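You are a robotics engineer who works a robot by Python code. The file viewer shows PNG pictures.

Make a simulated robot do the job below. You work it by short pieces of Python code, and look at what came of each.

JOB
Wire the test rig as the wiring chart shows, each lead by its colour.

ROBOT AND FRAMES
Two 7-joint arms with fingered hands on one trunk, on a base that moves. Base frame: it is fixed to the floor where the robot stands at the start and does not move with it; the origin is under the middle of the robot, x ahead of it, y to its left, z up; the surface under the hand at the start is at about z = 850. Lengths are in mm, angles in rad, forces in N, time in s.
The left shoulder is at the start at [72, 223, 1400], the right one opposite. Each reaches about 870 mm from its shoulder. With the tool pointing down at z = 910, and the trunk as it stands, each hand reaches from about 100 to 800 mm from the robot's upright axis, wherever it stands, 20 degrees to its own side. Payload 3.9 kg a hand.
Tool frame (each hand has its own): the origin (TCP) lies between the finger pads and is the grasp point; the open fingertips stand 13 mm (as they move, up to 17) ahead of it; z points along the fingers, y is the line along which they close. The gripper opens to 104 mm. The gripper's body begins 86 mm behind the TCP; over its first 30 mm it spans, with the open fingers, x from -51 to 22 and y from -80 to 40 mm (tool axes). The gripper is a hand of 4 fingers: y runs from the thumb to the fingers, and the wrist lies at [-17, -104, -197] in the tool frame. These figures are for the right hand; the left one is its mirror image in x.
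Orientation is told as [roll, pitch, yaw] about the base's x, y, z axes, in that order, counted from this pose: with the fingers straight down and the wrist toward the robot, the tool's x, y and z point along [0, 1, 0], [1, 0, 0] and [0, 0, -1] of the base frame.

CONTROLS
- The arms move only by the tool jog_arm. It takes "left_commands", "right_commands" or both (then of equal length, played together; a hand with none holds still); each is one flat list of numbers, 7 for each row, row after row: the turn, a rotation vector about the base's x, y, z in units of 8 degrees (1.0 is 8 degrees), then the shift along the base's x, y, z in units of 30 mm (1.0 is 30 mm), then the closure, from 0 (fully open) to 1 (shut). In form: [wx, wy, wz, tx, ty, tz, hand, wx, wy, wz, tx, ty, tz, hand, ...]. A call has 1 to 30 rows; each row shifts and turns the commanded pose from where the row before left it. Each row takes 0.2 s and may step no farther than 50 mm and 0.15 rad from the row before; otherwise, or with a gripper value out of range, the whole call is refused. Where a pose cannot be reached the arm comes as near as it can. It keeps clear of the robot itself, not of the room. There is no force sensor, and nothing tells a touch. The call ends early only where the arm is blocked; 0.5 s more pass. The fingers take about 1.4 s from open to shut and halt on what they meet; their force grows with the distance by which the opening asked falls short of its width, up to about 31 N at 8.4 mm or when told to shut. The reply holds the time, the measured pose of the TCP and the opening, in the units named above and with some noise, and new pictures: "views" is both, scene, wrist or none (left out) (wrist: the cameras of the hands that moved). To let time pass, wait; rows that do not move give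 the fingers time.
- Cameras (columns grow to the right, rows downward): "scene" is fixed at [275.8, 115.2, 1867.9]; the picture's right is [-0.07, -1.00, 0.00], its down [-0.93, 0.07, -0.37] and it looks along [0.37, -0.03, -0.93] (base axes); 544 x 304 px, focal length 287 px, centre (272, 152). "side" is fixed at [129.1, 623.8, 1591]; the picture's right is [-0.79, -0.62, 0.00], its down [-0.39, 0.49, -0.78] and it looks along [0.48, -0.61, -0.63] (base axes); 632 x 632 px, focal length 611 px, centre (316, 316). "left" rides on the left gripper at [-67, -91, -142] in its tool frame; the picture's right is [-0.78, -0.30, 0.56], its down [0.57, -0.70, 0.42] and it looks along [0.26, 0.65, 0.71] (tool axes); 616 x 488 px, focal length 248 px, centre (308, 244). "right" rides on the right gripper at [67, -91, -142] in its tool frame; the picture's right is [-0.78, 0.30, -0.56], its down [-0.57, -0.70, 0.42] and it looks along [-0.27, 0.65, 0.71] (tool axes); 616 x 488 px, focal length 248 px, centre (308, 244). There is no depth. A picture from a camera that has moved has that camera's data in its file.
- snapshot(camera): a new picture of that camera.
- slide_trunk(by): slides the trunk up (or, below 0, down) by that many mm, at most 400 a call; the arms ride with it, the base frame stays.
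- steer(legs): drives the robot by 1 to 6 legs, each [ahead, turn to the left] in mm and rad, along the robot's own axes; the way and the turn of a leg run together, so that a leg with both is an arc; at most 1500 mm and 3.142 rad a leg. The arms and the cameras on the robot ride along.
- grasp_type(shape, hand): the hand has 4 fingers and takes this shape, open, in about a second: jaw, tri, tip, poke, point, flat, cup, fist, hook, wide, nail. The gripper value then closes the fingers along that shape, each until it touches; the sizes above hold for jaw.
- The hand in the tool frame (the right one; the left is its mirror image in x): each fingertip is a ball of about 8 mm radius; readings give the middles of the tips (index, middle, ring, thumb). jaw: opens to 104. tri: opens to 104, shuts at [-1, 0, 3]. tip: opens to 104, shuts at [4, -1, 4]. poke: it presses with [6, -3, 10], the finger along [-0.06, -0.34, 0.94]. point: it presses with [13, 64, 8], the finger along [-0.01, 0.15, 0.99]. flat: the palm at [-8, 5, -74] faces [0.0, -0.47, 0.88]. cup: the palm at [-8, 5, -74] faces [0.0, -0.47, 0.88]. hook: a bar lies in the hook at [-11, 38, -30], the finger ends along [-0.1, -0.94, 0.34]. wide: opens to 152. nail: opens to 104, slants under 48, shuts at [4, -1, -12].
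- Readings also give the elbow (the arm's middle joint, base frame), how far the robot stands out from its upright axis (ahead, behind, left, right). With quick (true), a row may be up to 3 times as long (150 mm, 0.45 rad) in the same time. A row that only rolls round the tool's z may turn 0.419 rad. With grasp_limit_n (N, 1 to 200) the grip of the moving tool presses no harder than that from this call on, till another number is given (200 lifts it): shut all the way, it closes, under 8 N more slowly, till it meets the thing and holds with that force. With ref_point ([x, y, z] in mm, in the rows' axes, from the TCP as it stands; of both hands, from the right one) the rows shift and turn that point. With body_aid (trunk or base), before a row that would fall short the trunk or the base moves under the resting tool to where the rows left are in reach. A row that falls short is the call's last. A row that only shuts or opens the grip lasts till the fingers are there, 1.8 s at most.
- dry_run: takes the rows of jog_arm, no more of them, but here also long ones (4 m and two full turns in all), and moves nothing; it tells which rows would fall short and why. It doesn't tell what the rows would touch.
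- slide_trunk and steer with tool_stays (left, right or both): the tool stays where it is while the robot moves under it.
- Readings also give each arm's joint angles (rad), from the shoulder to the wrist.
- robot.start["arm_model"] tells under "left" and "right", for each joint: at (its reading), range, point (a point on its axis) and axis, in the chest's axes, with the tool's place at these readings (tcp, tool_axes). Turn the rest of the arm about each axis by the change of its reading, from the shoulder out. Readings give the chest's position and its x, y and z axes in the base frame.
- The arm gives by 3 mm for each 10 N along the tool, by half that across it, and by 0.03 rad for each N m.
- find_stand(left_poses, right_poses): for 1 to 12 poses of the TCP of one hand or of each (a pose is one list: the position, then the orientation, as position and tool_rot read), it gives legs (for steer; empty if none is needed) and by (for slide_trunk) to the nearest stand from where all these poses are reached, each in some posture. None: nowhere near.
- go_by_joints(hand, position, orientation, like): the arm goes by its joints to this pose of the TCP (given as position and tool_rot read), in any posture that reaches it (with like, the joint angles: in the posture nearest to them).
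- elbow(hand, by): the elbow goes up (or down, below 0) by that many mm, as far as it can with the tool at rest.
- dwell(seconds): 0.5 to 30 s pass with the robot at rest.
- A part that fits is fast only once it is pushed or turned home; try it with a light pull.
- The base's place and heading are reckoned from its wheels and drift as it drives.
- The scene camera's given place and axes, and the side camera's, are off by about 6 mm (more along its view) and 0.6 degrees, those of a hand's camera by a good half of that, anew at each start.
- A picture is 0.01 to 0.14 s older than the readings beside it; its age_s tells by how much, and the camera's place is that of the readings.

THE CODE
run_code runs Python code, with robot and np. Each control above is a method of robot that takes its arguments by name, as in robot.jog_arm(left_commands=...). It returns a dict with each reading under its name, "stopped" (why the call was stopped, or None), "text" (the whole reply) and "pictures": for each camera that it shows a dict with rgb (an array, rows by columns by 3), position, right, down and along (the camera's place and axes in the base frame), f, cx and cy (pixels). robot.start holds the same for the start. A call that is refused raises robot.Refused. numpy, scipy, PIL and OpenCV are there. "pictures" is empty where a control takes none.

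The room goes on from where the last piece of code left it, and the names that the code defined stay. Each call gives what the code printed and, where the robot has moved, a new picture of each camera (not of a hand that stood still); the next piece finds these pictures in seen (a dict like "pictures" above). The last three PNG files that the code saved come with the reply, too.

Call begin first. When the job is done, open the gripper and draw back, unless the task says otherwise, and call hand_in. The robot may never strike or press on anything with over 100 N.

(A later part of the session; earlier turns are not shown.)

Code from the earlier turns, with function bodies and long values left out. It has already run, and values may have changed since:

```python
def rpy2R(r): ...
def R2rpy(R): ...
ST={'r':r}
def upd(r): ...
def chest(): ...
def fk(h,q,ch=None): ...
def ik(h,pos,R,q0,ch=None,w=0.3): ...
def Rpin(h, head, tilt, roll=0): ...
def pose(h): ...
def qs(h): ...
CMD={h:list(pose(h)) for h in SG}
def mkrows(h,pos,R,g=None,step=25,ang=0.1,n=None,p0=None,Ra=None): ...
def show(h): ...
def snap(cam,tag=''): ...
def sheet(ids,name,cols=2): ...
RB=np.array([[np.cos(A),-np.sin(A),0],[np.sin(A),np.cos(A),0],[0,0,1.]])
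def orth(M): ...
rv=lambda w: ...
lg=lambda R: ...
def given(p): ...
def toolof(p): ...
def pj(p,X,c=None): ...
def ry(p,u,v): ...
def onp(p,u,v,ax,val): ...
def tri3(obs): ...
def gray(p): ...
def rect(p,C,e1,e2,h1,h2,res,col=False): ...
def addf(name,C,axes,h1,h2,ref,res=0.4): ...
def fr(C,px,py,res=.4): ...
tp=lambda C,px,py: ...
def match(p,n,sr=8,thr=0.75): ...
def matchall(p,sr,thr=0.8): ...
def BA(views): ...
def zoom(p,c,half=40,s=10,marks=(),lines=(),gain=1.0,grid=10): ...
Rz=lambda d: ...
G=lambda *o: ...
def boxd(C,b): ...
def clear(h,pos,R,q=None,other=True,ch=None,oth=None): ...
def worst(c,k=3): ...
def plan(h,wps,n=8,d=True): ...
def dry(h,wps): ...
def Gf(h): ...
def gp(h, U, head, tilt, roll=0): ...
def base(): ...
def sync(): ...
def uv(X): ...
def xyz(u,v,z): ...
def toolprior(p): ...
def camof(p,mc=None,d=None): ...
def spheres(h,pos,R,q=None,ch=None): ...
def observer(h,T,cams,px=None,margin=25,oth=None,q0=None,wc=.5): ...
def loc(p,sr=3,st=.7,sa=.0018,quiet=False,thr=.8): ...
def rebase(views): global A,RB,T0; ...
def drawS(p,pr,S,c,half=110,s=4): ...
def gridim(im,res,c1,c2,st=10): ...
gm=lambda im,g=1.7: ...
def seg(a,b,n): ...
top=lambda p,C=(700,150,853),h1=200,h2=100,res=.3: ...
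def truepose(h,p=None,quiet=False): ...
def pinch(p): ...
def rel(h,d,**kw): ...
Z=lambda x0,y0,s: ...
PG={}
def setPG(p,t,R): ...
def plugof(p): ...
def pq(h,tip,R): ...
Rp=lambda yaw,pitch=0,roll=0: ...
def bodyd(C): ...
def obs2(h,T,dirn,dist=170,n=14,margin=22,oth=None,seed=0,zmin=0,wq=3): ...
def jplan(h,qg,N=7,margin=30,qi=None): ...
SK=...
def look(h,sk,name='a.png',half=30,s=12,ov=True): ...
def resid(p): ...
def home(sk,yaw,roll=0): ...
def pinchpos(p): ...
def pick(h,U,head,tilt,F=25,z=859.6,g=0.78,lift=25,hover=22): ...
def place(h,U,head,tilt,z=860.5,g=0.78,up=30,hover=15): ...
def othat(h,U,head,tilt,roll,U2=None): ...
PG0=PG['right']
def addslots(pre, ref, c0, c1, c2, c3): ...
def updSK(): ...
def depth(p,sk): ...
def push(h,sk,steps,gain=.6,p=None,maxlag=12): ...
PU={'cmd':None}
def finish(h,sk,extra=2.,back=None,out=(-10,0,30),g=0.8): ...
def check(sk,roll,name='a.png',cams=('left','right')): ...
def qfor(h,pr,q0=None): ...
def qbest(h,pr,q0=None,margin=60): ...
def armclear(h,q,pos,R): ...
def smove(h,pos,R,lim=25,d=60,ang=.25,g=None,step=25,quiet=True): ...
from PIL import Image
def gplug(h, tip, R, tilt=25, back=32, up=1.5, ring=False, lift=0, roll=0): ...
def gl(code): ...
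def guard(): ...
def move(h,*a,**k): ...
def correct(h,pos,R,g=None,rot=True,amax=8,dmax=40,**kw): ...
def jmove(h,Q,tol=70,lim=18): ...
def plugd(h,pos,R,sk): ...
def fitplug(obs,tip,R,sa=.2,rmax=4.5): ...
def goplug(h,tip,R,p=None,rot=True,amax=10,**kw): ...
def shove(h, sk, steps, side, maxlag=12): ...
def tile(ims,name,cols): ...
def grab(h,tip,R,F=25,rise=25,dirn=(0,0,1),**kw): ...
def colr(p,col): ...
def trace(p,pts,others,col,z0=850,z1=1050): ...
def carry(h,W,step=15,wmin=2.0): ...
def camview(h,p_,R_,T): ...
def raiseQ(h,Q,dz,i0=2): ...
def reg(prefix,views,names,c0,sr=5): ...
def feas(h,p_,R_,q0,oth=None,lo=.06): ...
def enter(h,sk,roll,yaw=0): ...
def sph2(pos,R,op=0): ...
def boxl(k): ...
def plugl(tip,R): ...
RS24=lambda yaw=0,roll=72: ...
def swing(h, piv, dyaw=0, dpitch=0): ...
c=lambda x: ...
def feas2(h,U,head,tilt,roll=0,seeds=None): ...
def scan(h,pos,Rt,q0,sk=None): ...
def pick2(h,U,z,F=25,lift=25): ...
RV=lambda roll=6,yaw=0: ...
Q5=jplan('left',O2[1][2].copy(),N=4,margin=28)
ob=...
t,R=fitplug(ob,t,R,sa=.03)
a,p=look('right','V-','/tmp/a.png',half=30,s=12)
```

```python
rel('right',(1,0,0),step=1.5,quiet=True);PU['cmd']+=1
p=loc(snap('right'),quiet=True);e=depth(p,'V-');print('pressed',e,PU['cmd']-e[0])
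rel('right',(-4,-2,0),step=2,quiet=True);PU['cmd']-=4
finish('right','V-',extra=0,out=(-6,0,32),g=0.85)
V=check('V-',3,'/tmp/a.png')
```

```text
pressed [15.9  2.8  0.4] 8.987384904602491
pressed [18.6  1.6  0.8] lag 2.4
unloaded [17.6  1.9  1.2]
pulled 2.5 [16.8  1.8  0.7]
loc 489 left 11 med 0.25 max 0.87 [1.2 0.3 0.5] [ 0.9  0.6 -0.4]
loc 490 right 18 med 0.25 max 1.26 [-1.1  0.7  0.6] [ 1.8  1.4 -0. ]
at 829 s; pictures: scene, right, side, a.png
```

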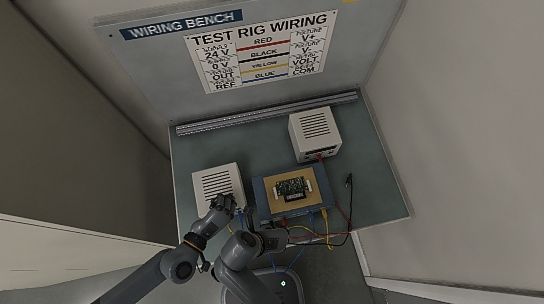

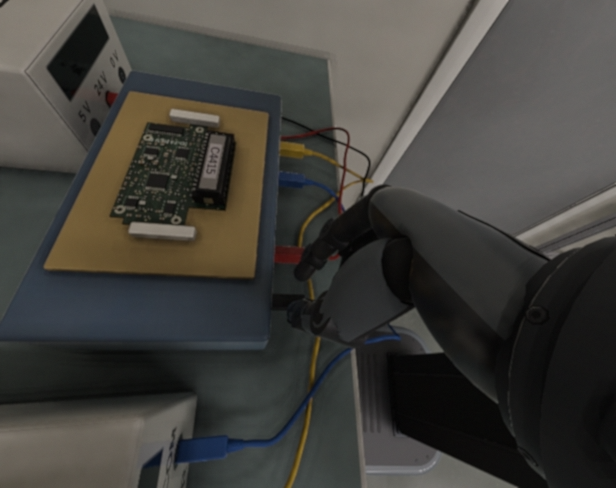

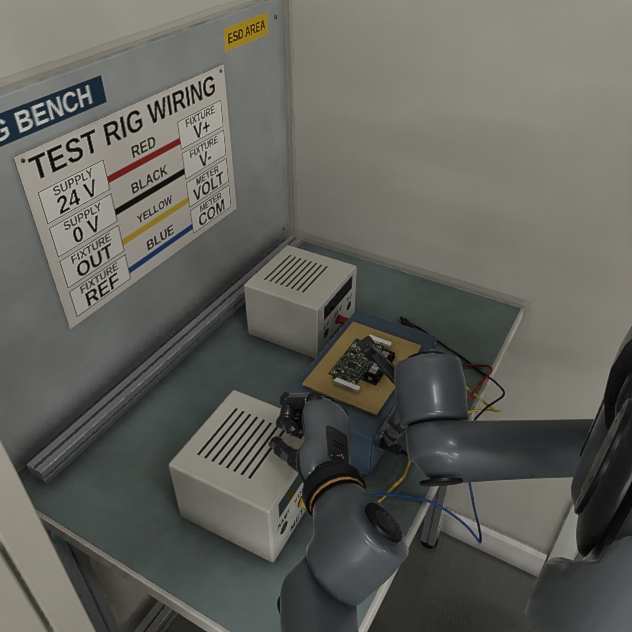

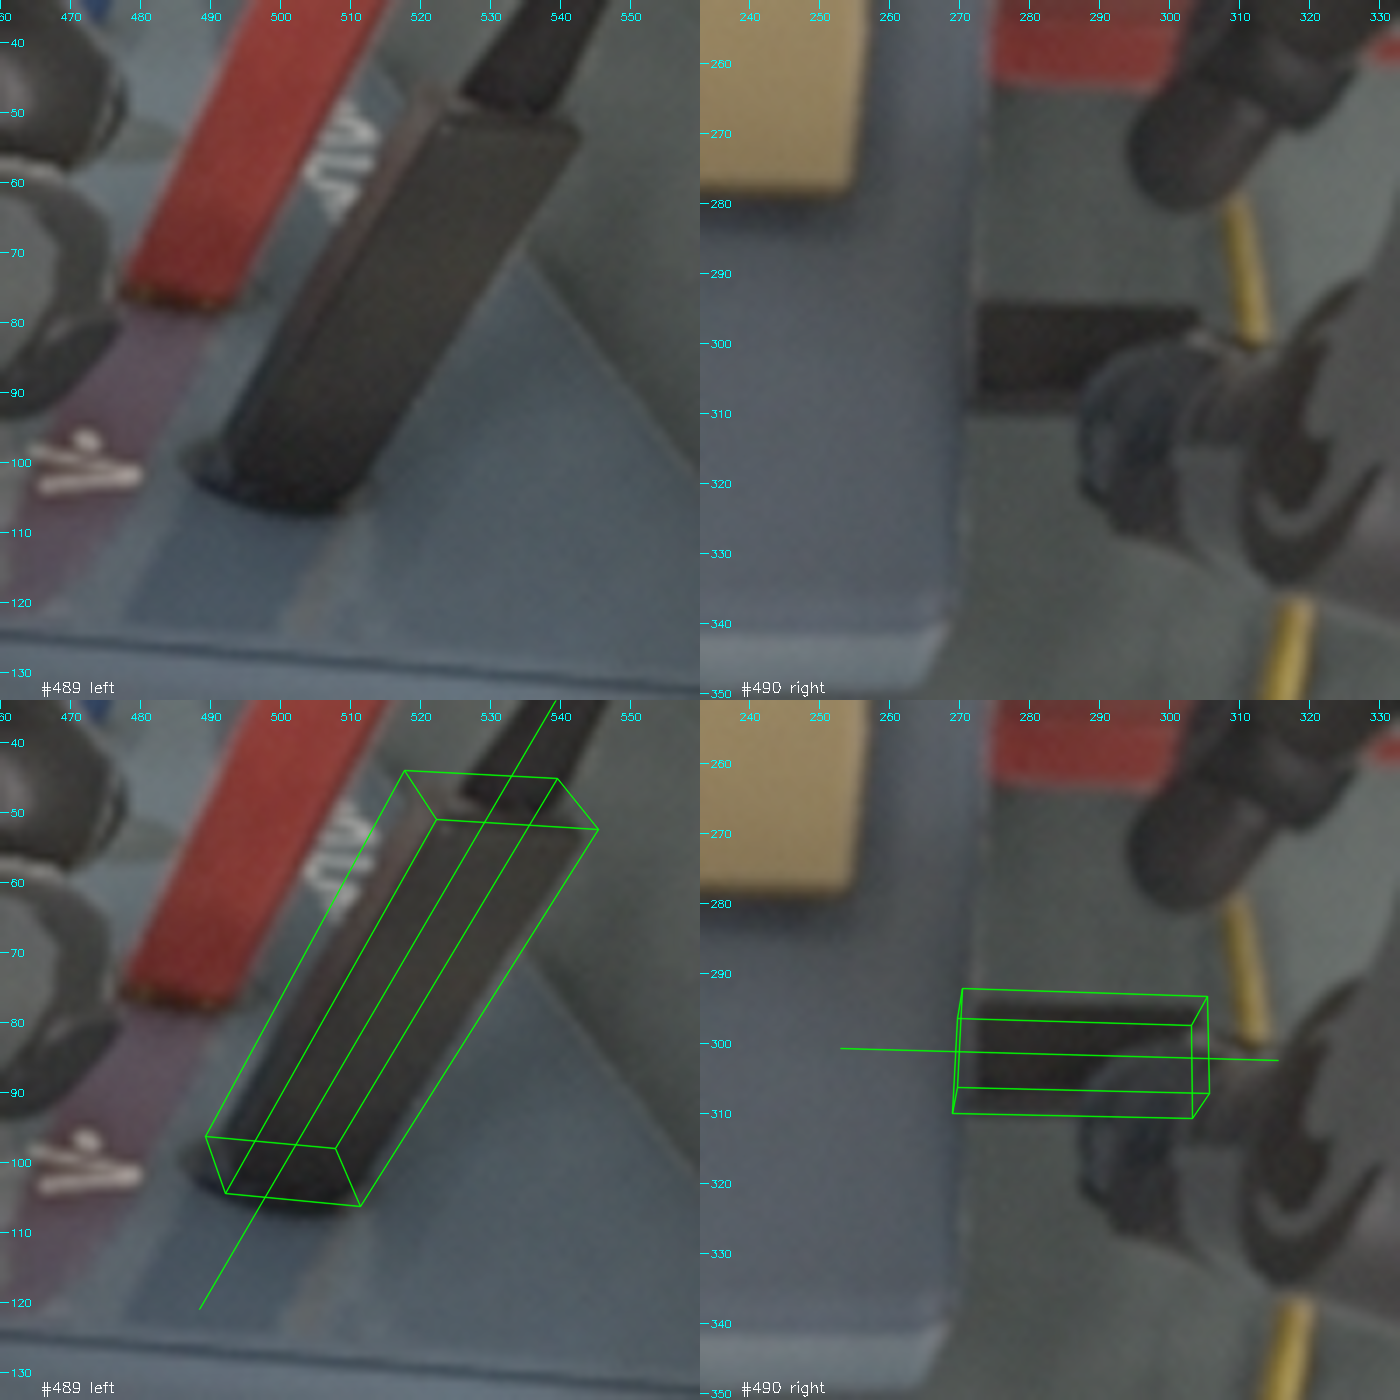

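```python
jmove('left',Q5[::-1])
W=[gp('right',(385,25,975),8,25,8),gp('right',(400,-80,1000),20,25,4),gp('right',(470,-230,990),20,25,0)]
plan('right',W)
```

```text
left uvz [ 634.2  232.6 1034. ] err [ 0.3 -1.   0.5] rot err [ 0.2  0.1 -0.1] w 22.0 elb [ 221.   580.7 1167.4] q [0.133, 0.84, -0.789, 1.752, -1.503, -0.398, 1.747] stop None
[(39.0, 'met', 38), (54.0, 'cab', 43), (104.2, 'arm', 37)]
right q [-0.41, 0.17, -0.91, 2.17, -0.75, -1.83, 2.41] e 0.0 elb [   7.3  -70.6 1099.8] min clear [(16.9, 'fix', 1), (31.0, 'pcb', 0), (74.4, 'table', 0)]
right q [-0.47, 0.45, -0.65, 2.39, -0.55, -1.65, 2.14] e 0.0 elb [ -15.  -149.9 1125.4] min clear [(43.6, 'pcb', 0), (47.4, 'fix', 0), (118.2, 'table', 0)]
right q [-0.37, 0.58, -0.24, 2.2, -0.2, -1.43, 1.99] e 0.0 elb [  19.7 -199.5 1134.7] min clear [(33.9, 'pcb', 1), (50.6, 'fix', 1), (132.0, 'table', 0)]
every row is in reach
at 833 s; pictures: scene, left, side
```

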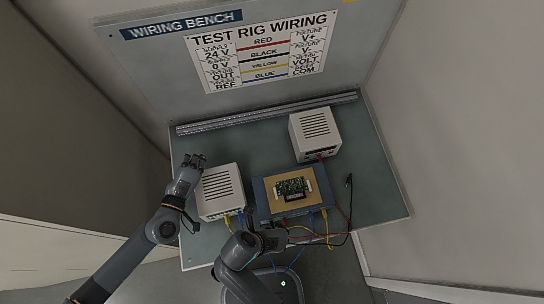

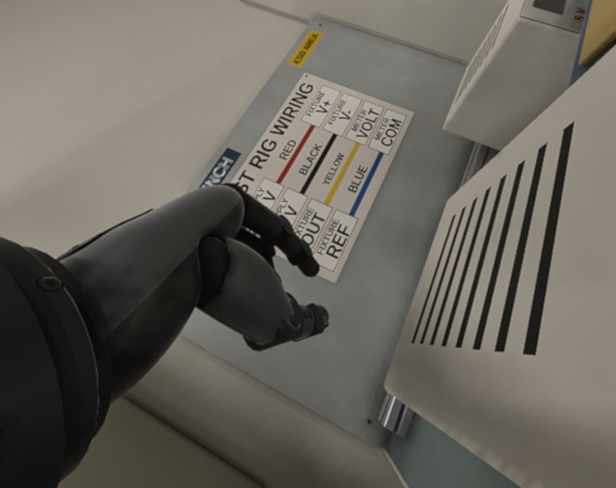

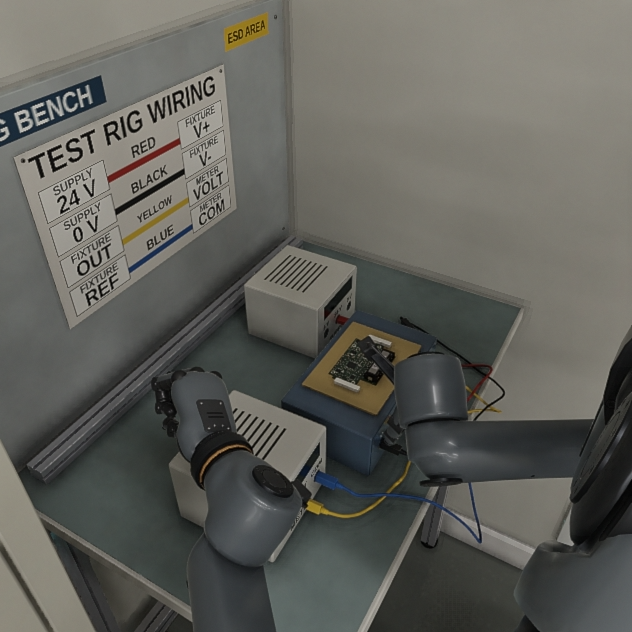

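```python
rel('right',(-8,0,25),step=12,quiet=True)
for w_ in W: smove('right',*w_)
show('right')
p=loc(snap('right'));print(pinchpos(p))
Image.fromarray(gm(top(p,(510,-280,862),70,70,.18),1.5)).save('/tmp/a.png')
```

```text
right uvz [ 469.  -229.7  987.1] err [ 3.5  2.4 -4.3] rot err [0.  0.  0.4] w 15.8 elb [  23.2 -200.6 1137.2] q [-0.36, 0.583, -0.255, 2.18, -0.199, -1.424, 1.993] stop None
loc 491 right 15 med 0.10 max 0.66 [ 0.2 -0.1  0.2] [0.7 0.3 1.8]
[ 473.3 -228.3  986.1]
at 841 s; pictures: scene, right, side, a.png
```

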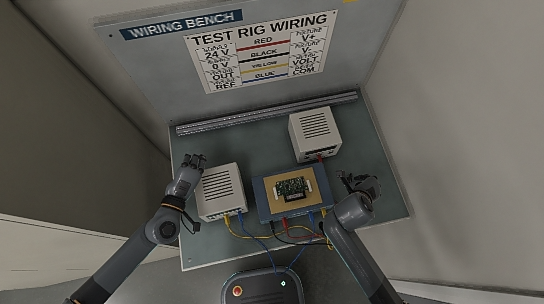

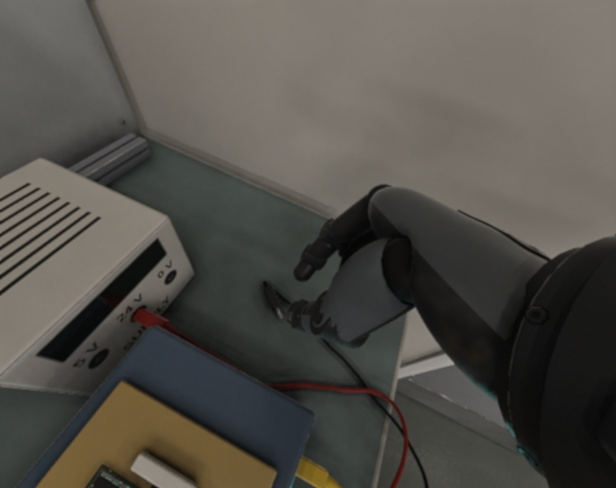

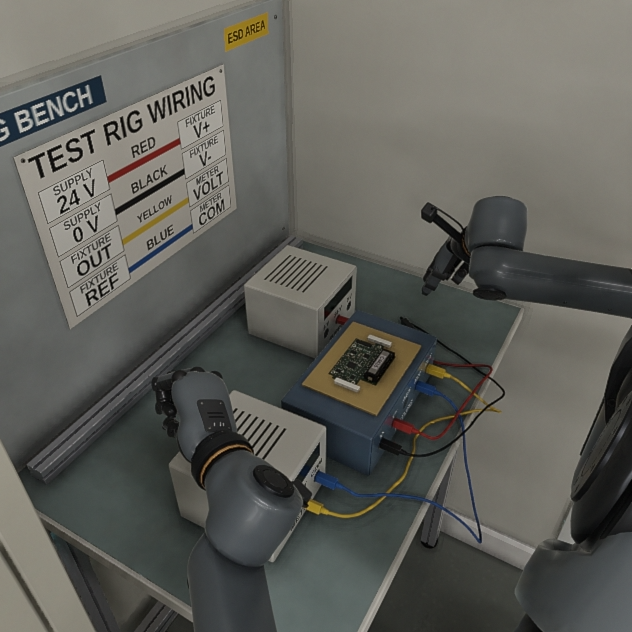

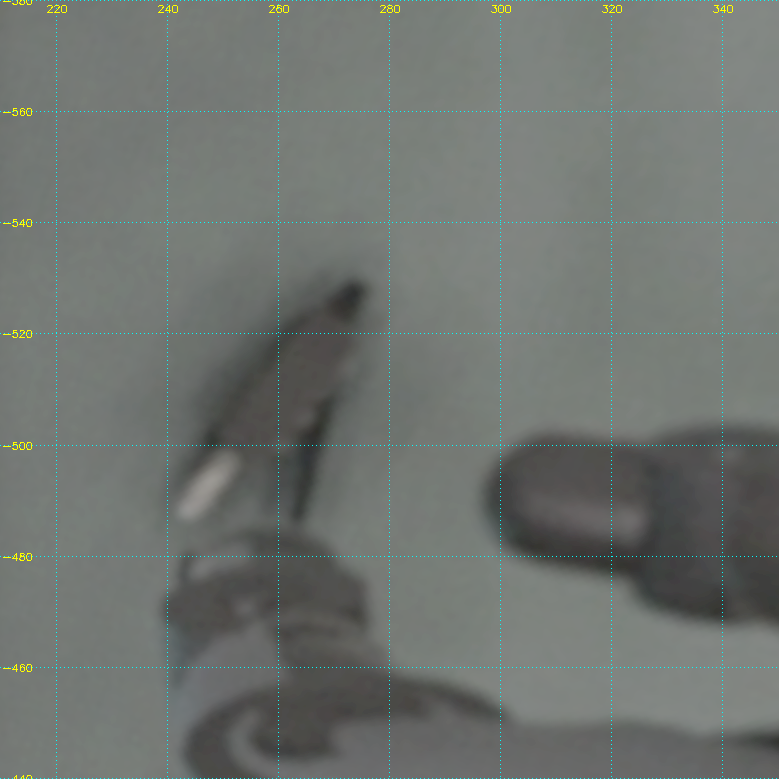

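```python
for hd in(110,122,135):
    for tl,ro in((0,0),(8,0),(8,6),(16,0),(25,0)): print(hd,tl,ro,feas2('right',(510,-261,859.5),hd,tl,ro))
Image.fromarray(zoom(p,(285,305),40,12,gain=2)).save('/tmp/a.png')
```

```text
110 0 0 e0 lim0.85(q4) [(5.6, 'table', 0), (30.8, 'wall', 38)] body 202 elbv -324
110 8 0 e0 lim0.88(q4) [(5.4, 'table', 0), (21.4, 'wall', 38)] body 206 elbv -334
110 8 6 e0 lim0.86(q4) [(3.3, 'table', 0), (43.2, 'wall', 38)] body 193 elbv -312
110 16 0 e0 lim0.92(q4) [(5.2, 'table', 0), (26.8, 'wall', 38)] body 203 elbv -328
110 25 0 e0 lim1.04(q5) [(4.7, 'table', 0), (11.5, 'wall', 35)] body 195 elbv -316
122 0 0 e0 lim0.91(q4) [(5.6, 'table', 0), (20.4, 'wall', 38)] body 206 elbv -335
122 8 0 e0 lim0.90(q4) [(5.4, 'table', 0), (25.3, 'wall', 38)] body 204 elbv -330
122 8 6 e0 lim0.91(q4) [(3.3, 'table', 0), (40.3, 'wall', 38)] body 195 elbv -315
122 16 0 e0 lim0.68(q3) [(5.2, 'table', 0), (22.6, 'wall', 35)] body 198 elbv -325
122 25 0 e0 lim0.84(q3) [(-2.4, 'wall', 35), (4.7, 'table', 0)] body 193 elbv -317
135 0 0 e0 lim1.04(q4) [(5.6, 'table', 0), (21.1, 'wall', 38)] body 204 elbv -334
135 8 0 e0 lim0.71(q3) [(5.4, 'table', 0), (28.2, 'wall', 39)] body 198 elbv -326
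135 8 6 e0 lim0.99(q4) [(3.3, 'table', 0), (43.6, 'wall', 35)] body 191 elbv -310
135 16 0 e0 lim0.55(q3) [(5.2, 'table', 0), (9.5, 'wall', 35)] body 192 elbv -314
135 25 0 e0 lim0.70(q3) [(-11.3, 'wall', 35), (4.7, 'table', 0)] body 185 elbv -301
at 841 s; pictures: a.png
```

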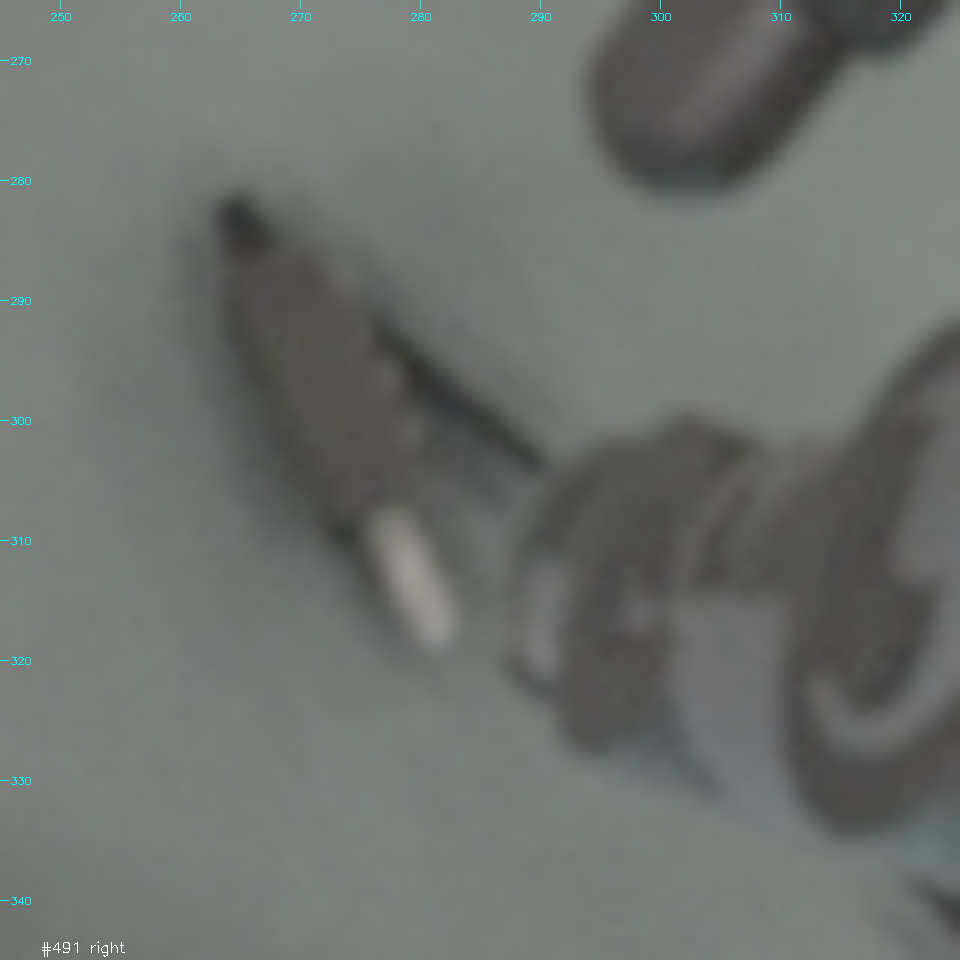

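```python
for hd in(10,25,40):
    for tl in(12,25):
        print(hd,tl,feas2('right',(484,-262,860.5),hd,tl),'|',feas2('right',(535,-242,860.5),hd,tl))
move('right',g=1.0,grasp_limit_n=10,quiet=True)
smove('right',*gp('right',(465,-262,900),30,18,0),step=15)
print(ST['r']['right_fingertips'],worst(clear('right',*pose('right'),qs('right'))))
p=loc(snap('right'));print(pinchpos(p))
tile([gm(top(p,(505,-260,858),45,45,.13),1.5),zoom(p,pj(p,(505,-260,856)),43,8,gain=2)],'/tmp/a.png',2)
```

```text
10 12 e0 lim0.57(q6) [(6.3, 'table', 0), (32.4, 'fix', 33)] body 96 elbv -159 | e0 lim0.54(q6) [(6.3, 'table', 0), (20.5, 'fix', 33)] body 91 elbv -156
10 25 e0 lim0.71(q2) [(5.7, 'table', 0), (29.6, 'fix', 33)] body 82 elbv -135 | e0 lim0.71(q2) [(5.7, 'table', 0), (14.3, 'fix', 33)] body 82 elbv -139
25 12 e0 lim0.75(q6) [(6.3, 'table', 0), (41.4, 'fix', 33)] body 113 elbv -183 | e0 lim0.70(q6) [(6.3, 'table', 0), (27.3, 'fix', 33)] body 108 elbv -180
25 25 e0 lim0.77(q4) [(5.7, 'table', 0), (46.4, 'fix', 34)] body 102 elbv -165 | e0 lim0.83(q2) [(5.7, 'table', 0), (28.1, 'fix', 33)] body 101 elbv -167
40 12 e0 lim0.76(q4) [(6.3, 'table', 0), (50.7, 'pcb', 36)] body 131 elbv -211 | e0 lim0.87(q4) [(6.3, 'table', 0), (36.6, 'fix', 14)] body 126 elbv -206
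40 25 e0 lim0.75(q4) [(5.7, 'table', 0), (63.9, 'fix', 14)] body 128 elbv -205 | e0 lim0.85(q4) [(5.7, 'table', 0), (42.9, 'fix', 34)] body 125 elbv -203
[[6.4, 0.6, 4.8], [-10.3, -2.0, -56.4], [-30.3, -4.9, -64.2], [-0.7, -7.2, 1.9]] [(37.9, 'table', 0), (54.9, 'fix', 16), (89.9, 'pcb', 38)]
loc 492 right 5 med 0.15 max 0.41 [1.3 0.  0.3] [-1.3 -0.1 -0.2]
[ 469.7 -260.5  896.4]
at 845 s; pictures: scene, right, side, a.png
```

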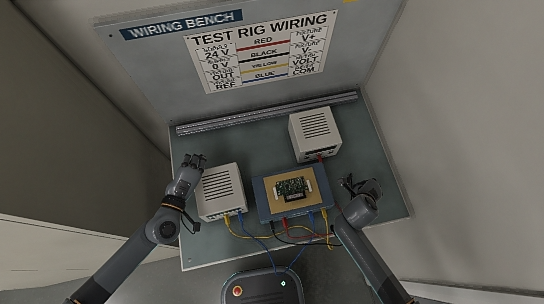

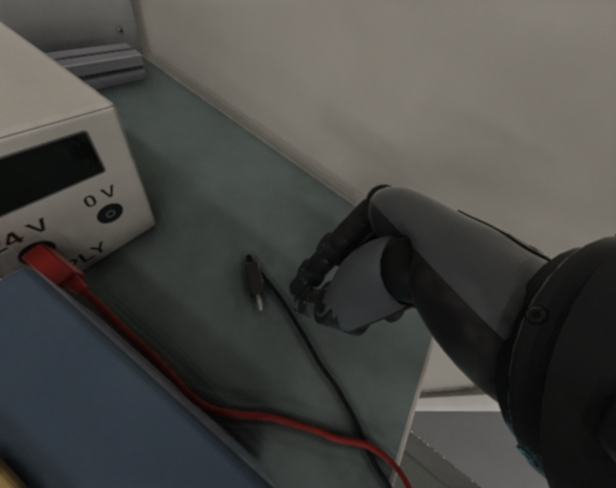

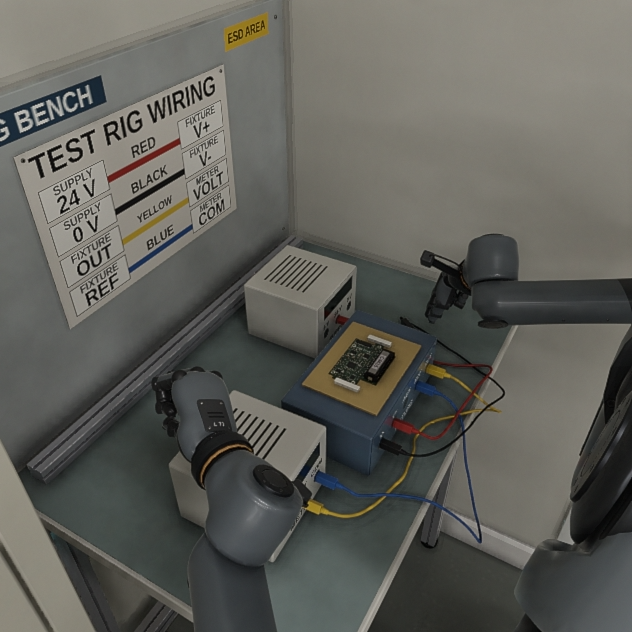

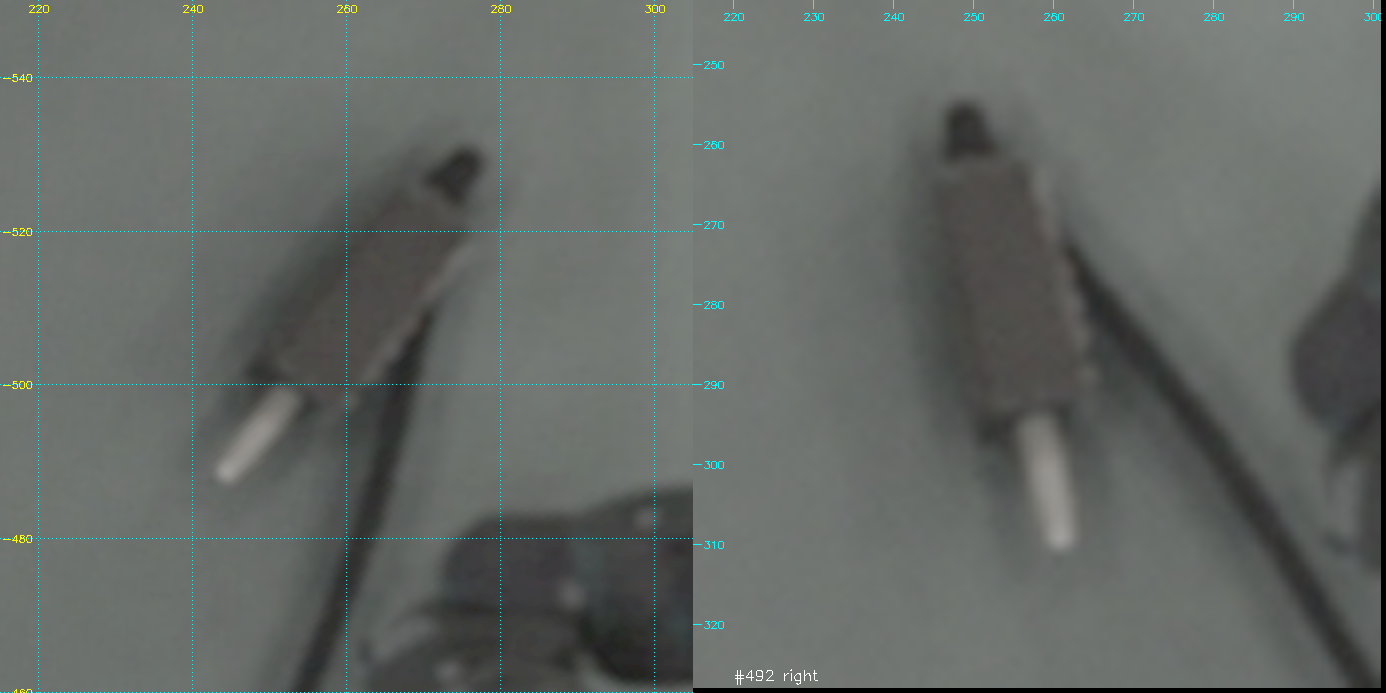

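```python
def tippos(p,i=0):
    tt,Rt=toolof(p);return tt+Rt@np.array([[6.4,0.6,4.8],[-0.7,-7.2,1.9]][i])
Cp=np.array([517.,-267.])
arc=lambda th:Cp+31*np.array([np.cos(np.radians(th)),np.sin(np.radians(th))])+8.5*np.array([-np.sin(np.radians(th)),np.cos(np.radians(th))])
print(arc(148),tippos(p),tippos(p,1),pinchpos(p))
e=np.r_[arc(148),873]-tippos(p);rel('right',e,step=10,quiet=True)
p=loc(snap('right'));print(tippos(p),tippos(p,1))
e=np.r_[arc(148),862]-tippos(p);rel('right',e,step=4,quiet=True)
p=loc(snap('right'));print(tippos(p),tippos(p,1))
Image.fromarray(zoom(p,(290,290),45,9,gain=2)).save('/tmp/a.png')
```

```text
[ 486.2 -257.8] [ 472.8 -261.3  895.7] [ 463.4 -255.7  896.8] [ 469.7 -260.5  896.4]
loc 493 right 5 med 0.18 max 0.85 [ 0.5 -0.4 -0.4] [-1.3  0.7 -0.3]
[ 486.2 -257.6  873.2] [ 476.8 -252.   874.3]
loc 494 right 5 med 0.22 max 0.68 [ 0.1  0.6 -0.9] [0.3 0.3 0.4]
[ 486.  -257.9  862.8] [ 476.6 -252.4  863.8]
at 847 s; pictures: scene, right, side, a.png
```

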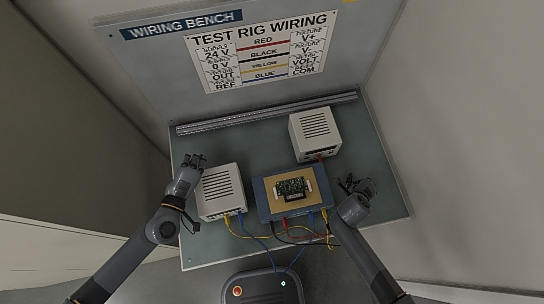

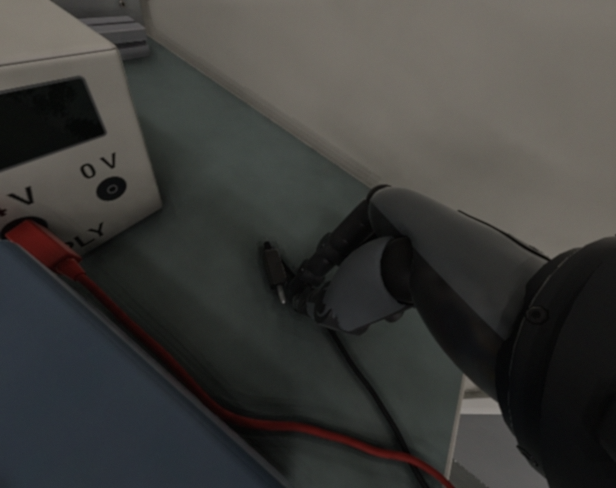

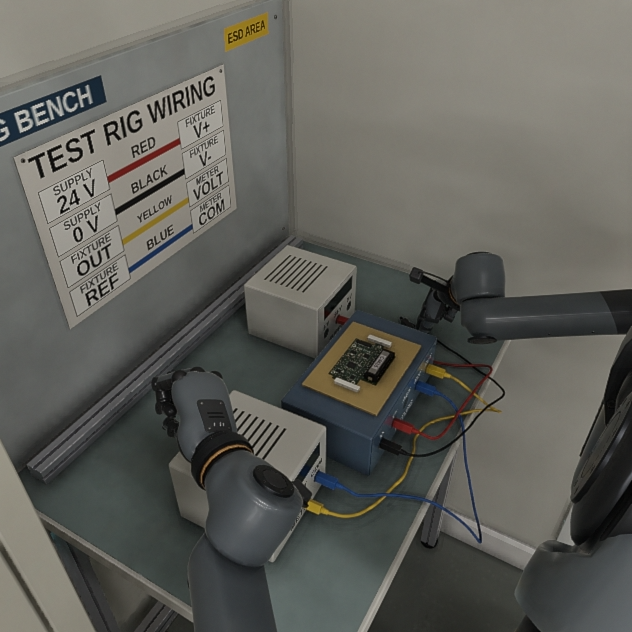

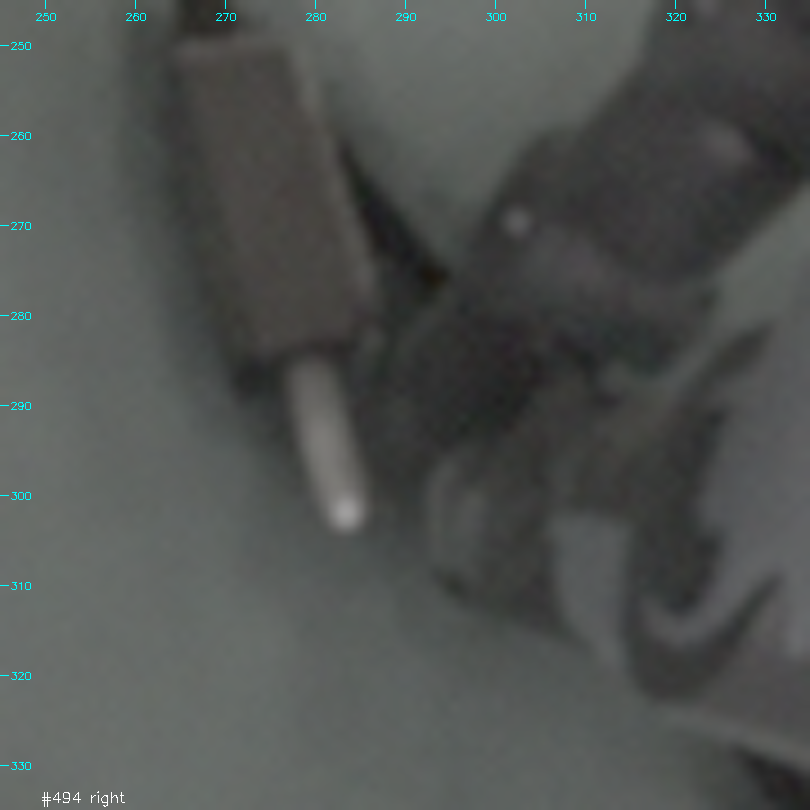

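```python
rel('right',(0,0,-2.6),step=2,quiet=True)
ths=[148,135,122,108]
for a_,b_ in zip(ths,ths[1:]): rel('right',np.r_[arc(b_)-arc(a_),0],step=4,quiet=True)
p=loc(snap('right'));print(tippos(p),arc(108))
tile([gm(top(p,(515,-255,858),45,45,.13),1.5),zoom(p,(280,285),43,8,gain=2)],'/tmp/a.png',2)
```

```text
loc 495 right 4 med 0.38 max 0.55 [ 0.7 -0.2 -0.6] [-1.   1.  -0.1]
[ 498.3 -241.3  859.4] [ 499.3 -240.1]
at 851 s; pictures: scene, right, side, a.png
```

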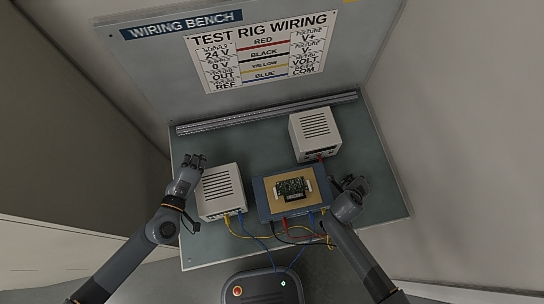

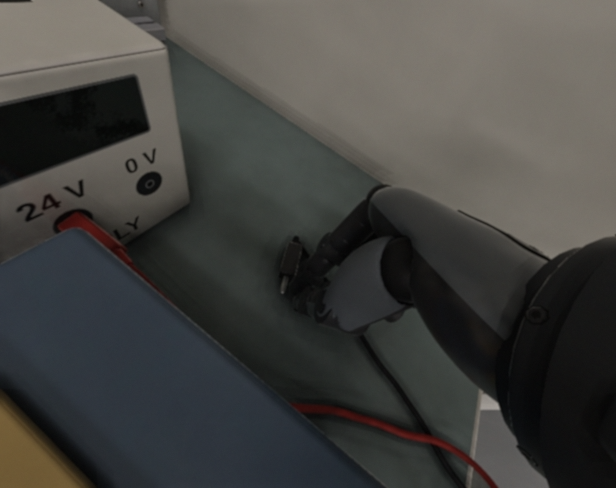

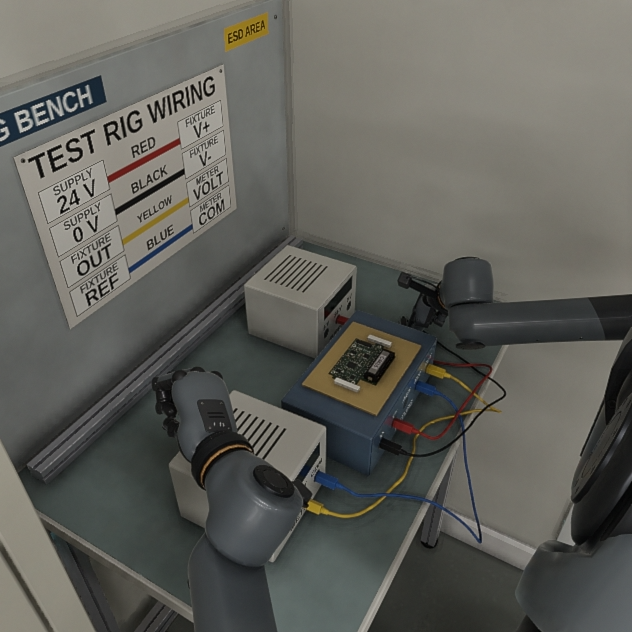

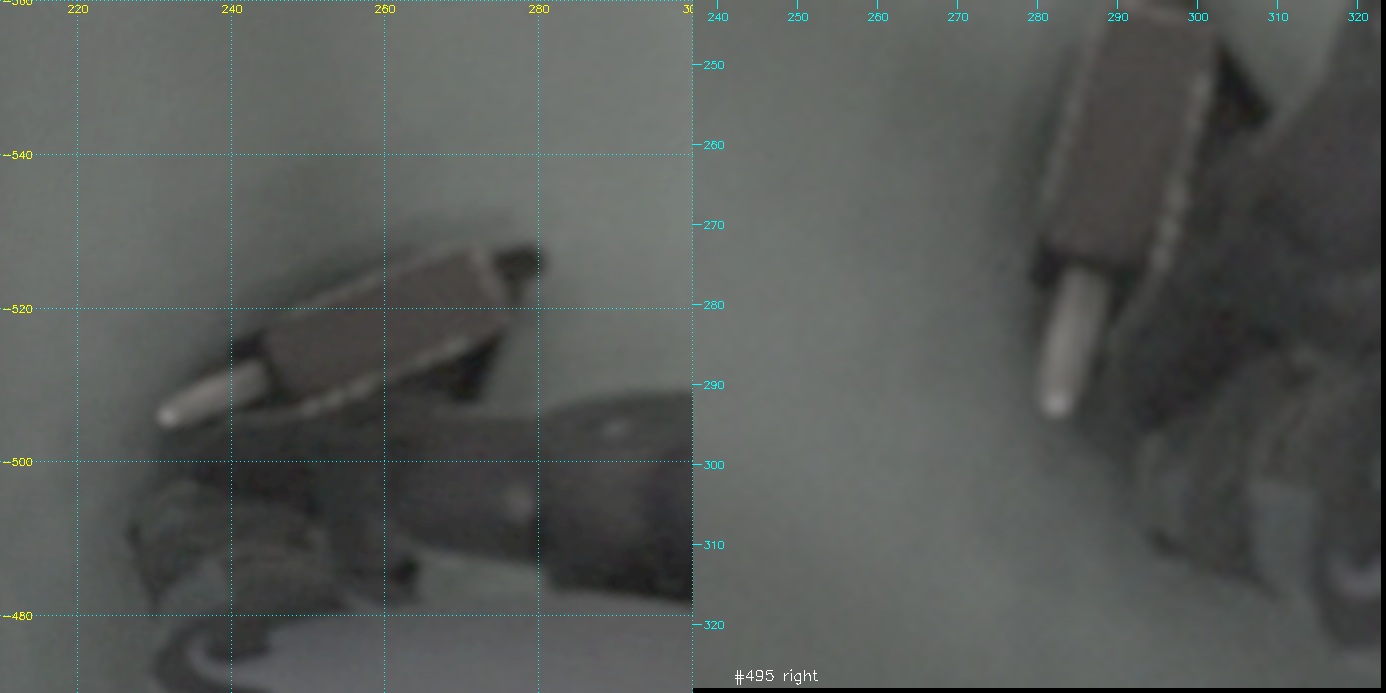

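```python
Cp=np.array([520.,-266.5]);cur=tippos(p)[:2]
pos=CMD['right'][0]+RB@np.r_[arc(55)-cur,0];print(worst(clear('right',pos,CMD['right'][1],ik('right',pos,CMD['right'][1],qs('right'))[0]),4))
for th in(100,86,72,58):
    rel('right',np.r_[arc(th)-cur,0.1],step=4,quiet=True);cur=arc(th)
p=loc(snap('right'));print(tippos(p),cur)
tile([gm(top(p,(525,-255,858),45,45,.13),1.5),zoom(p,(290,275),43,8,gain=2)],'/tmp/a.png',2)
```

```text
[(5.5, 'table', 0), (29.5, 'fix', 16), (40.1, 'pcb', 36), (72.9, 'sup', 3)]
loc 496 right 8 med 0.20 max 1.19 [-0.3  0.5 -0. ] [-1.6  0.8  0.7]
[ 529.3 -235.7  860.1] [ 529.2 -235.7]
at 854 s; pictures: scene, right, side, a.png
```

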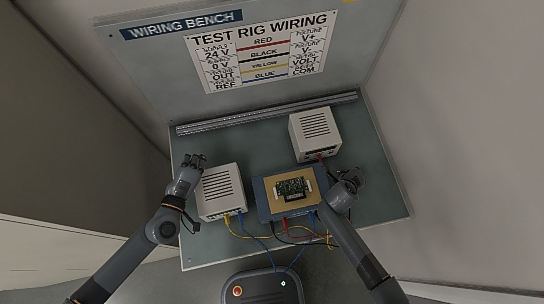

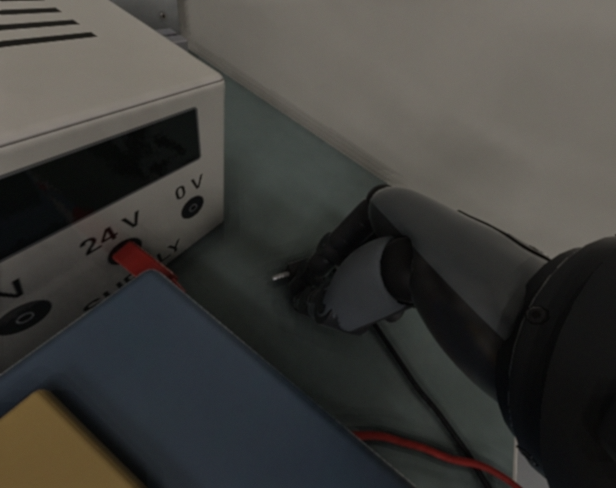

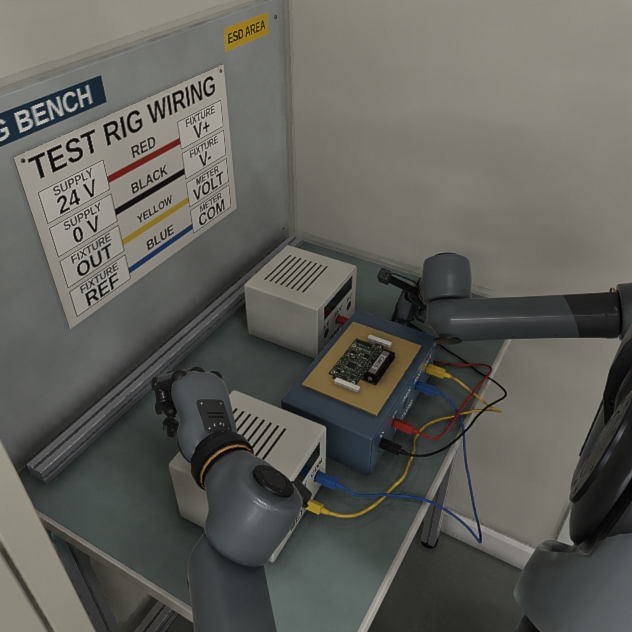

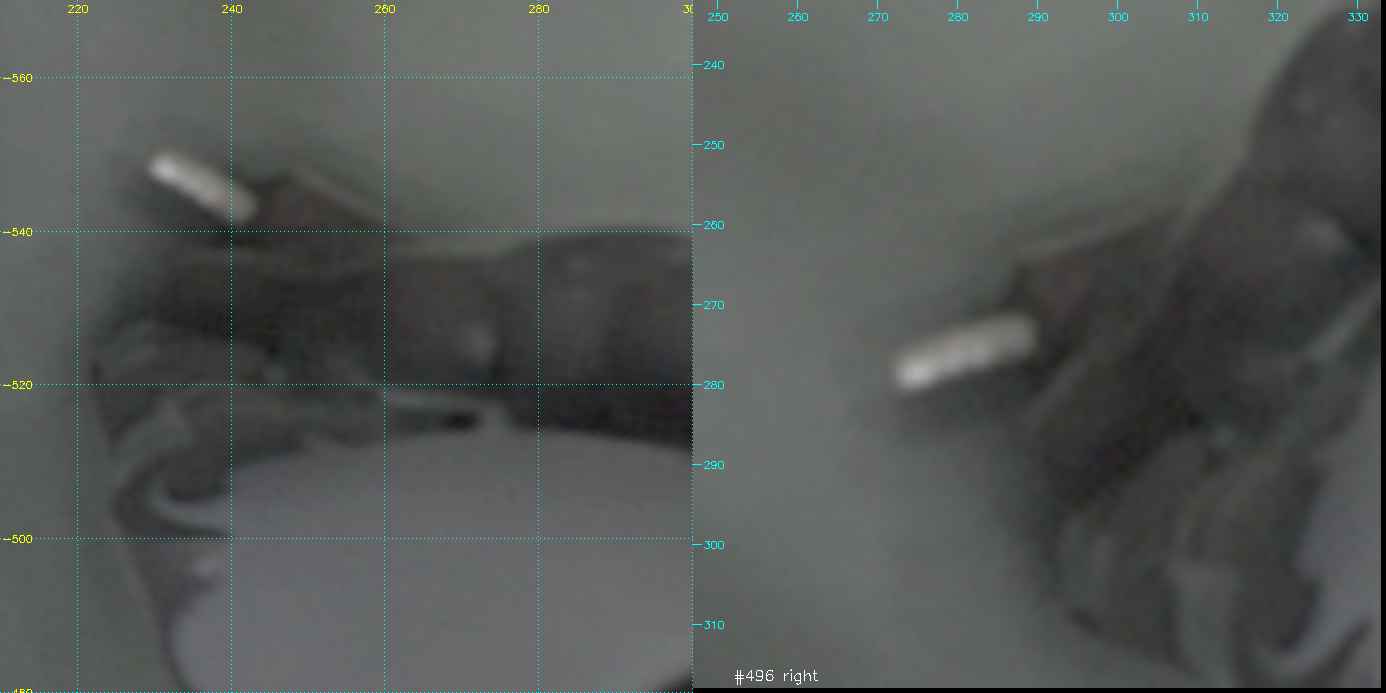

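```python
rel('right',(-5,3,3),step=3,quiet=True);rel('right',(0,0,30),step=10,quiet=True)
W=[gp('right',(520,-250,893),53,25,0)];plan('right',W+[gp('right',(532.5,-257.5,859.5),53,25,0)],d=False)
smove('right',*W[0],g=0.78,step=12);move('right',g=0.78,quiet=True)
p=loc(snap('right'));print(pinchpos(p),ST['r']['right_grip_width'])
tile([gm(top(p,(530,-257,862),45,45,.13),1.5),zoom(p,pj(p,(533,-257,856)),43,8,gain=2)],'/tmp/a.png',2)
```

```text
right q [-0.27, 0.81, -0.32, 1.81, 0.12, -0.76, 1.63] e 0.0 elb [  50.6 -256.2 1169. ] min clear [(31.0, 'fix', 16), (35.0, 'table', 0), (66.7, 'pcb', 36)]
right q [-0.2, 0.76, -0.36, 1.65, 0.1, -0.68, 1.62] e 0.0 elb [  69.2 -246.2 1155.2] min clear [(1.5, 'table', 0), (60.1, 'fix', 16), (61.2, 'sup', 3)]
loc 497 right 15 med 0.19 max 1.06 [ 1.  -0.1 -0.1] [-1.1 -0.2  1.7]
[ 523.5 -249.2  889.7] 21.0
at 858 s; pictures: scene, right, side, a.png
```

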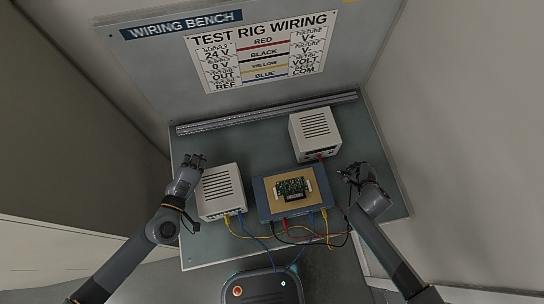

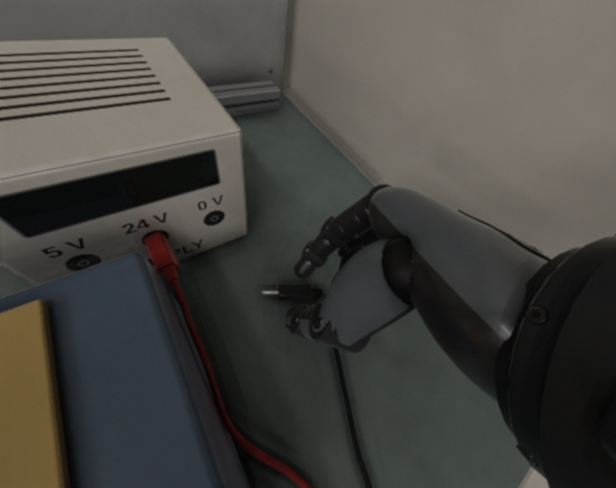

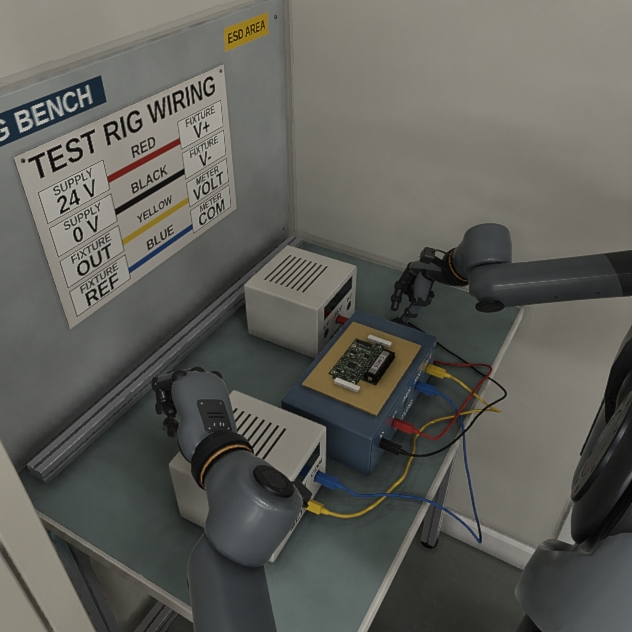

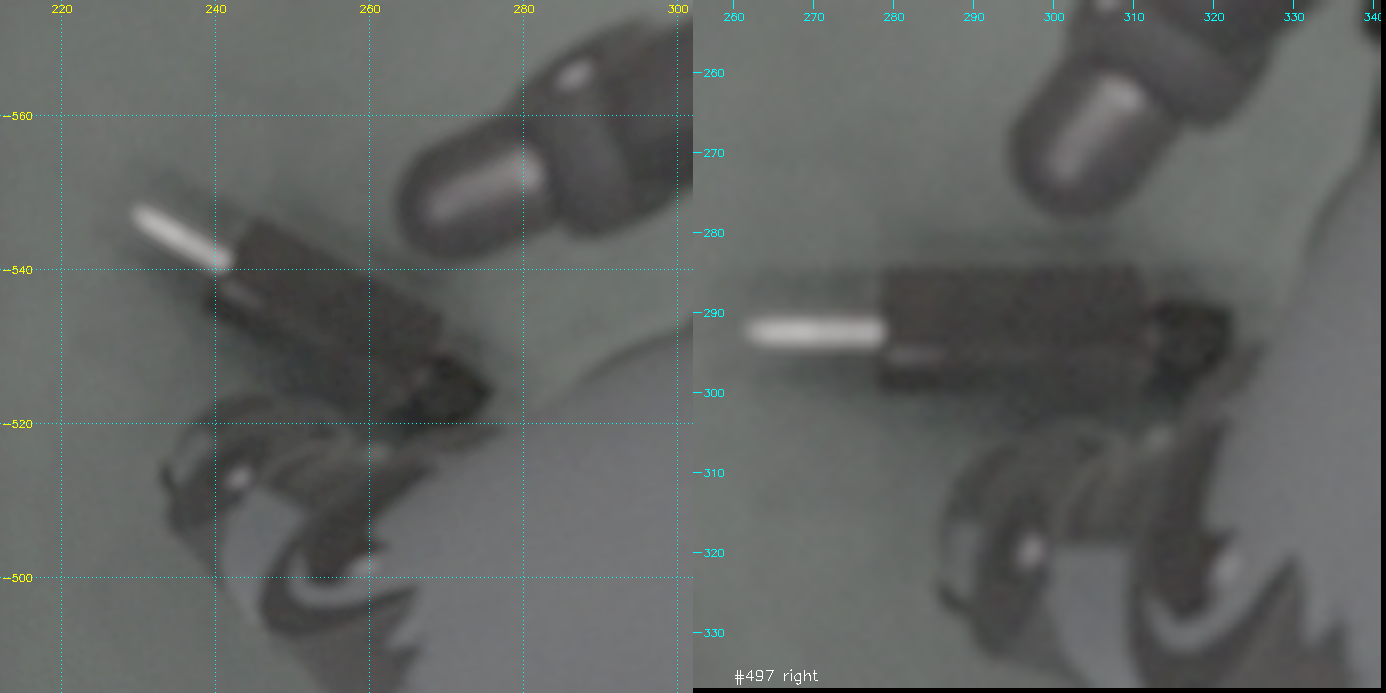

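```python
correct('right',*gp('right',(534.3,-258.2,878),55.7,25),step=8)
p0,p1=pick2('right',(534.3,-258.2),859.2)
PG['right']=(PG0[0].copy(),PG0[1].copy());t,R=plugof(p1)
tile([zoom(p0,(295,290),40,8,gain=2),zoom(p1,(295,290),40,8,gain=2,lines=plugl(t,R))],'/tmp/a.png',2)
```

```text
loc 498 right 15 med 0.19 max 1.04 [ 1.  -0.1 -0.1] [-1.2 -0.2  1.7]
correct [ 10.9  -9.1 -11.7] [0.3 0.  2. ]
err [0.8 0.4 3.7] 10
err [0.3 0.8 1.5] 10
err [-1.  -0.2  0.1] 10
loc 503 right 10 med 0.12 max 0.77 [ 0.7  0.  -0.5] [-0.8  0.2 -0.2]
at [ 533.8 -259.3  859.7]
widths 6.8 2.0
loc 504 right 12 med 0.09 max 0.66 [-0.7  0.3  0.1] [-1.7 -0.7  0.1]
lifted [ 533.4 -258.2  883.7] 2.4 [[7.6, 8.3, 3.8], [-10.9, -2.5, -57.3], [-29.5, -4.1, -65.0], [0.9, -13.7, 2.6]]
at 865 s; pictures: scene, right, side, a.png
```

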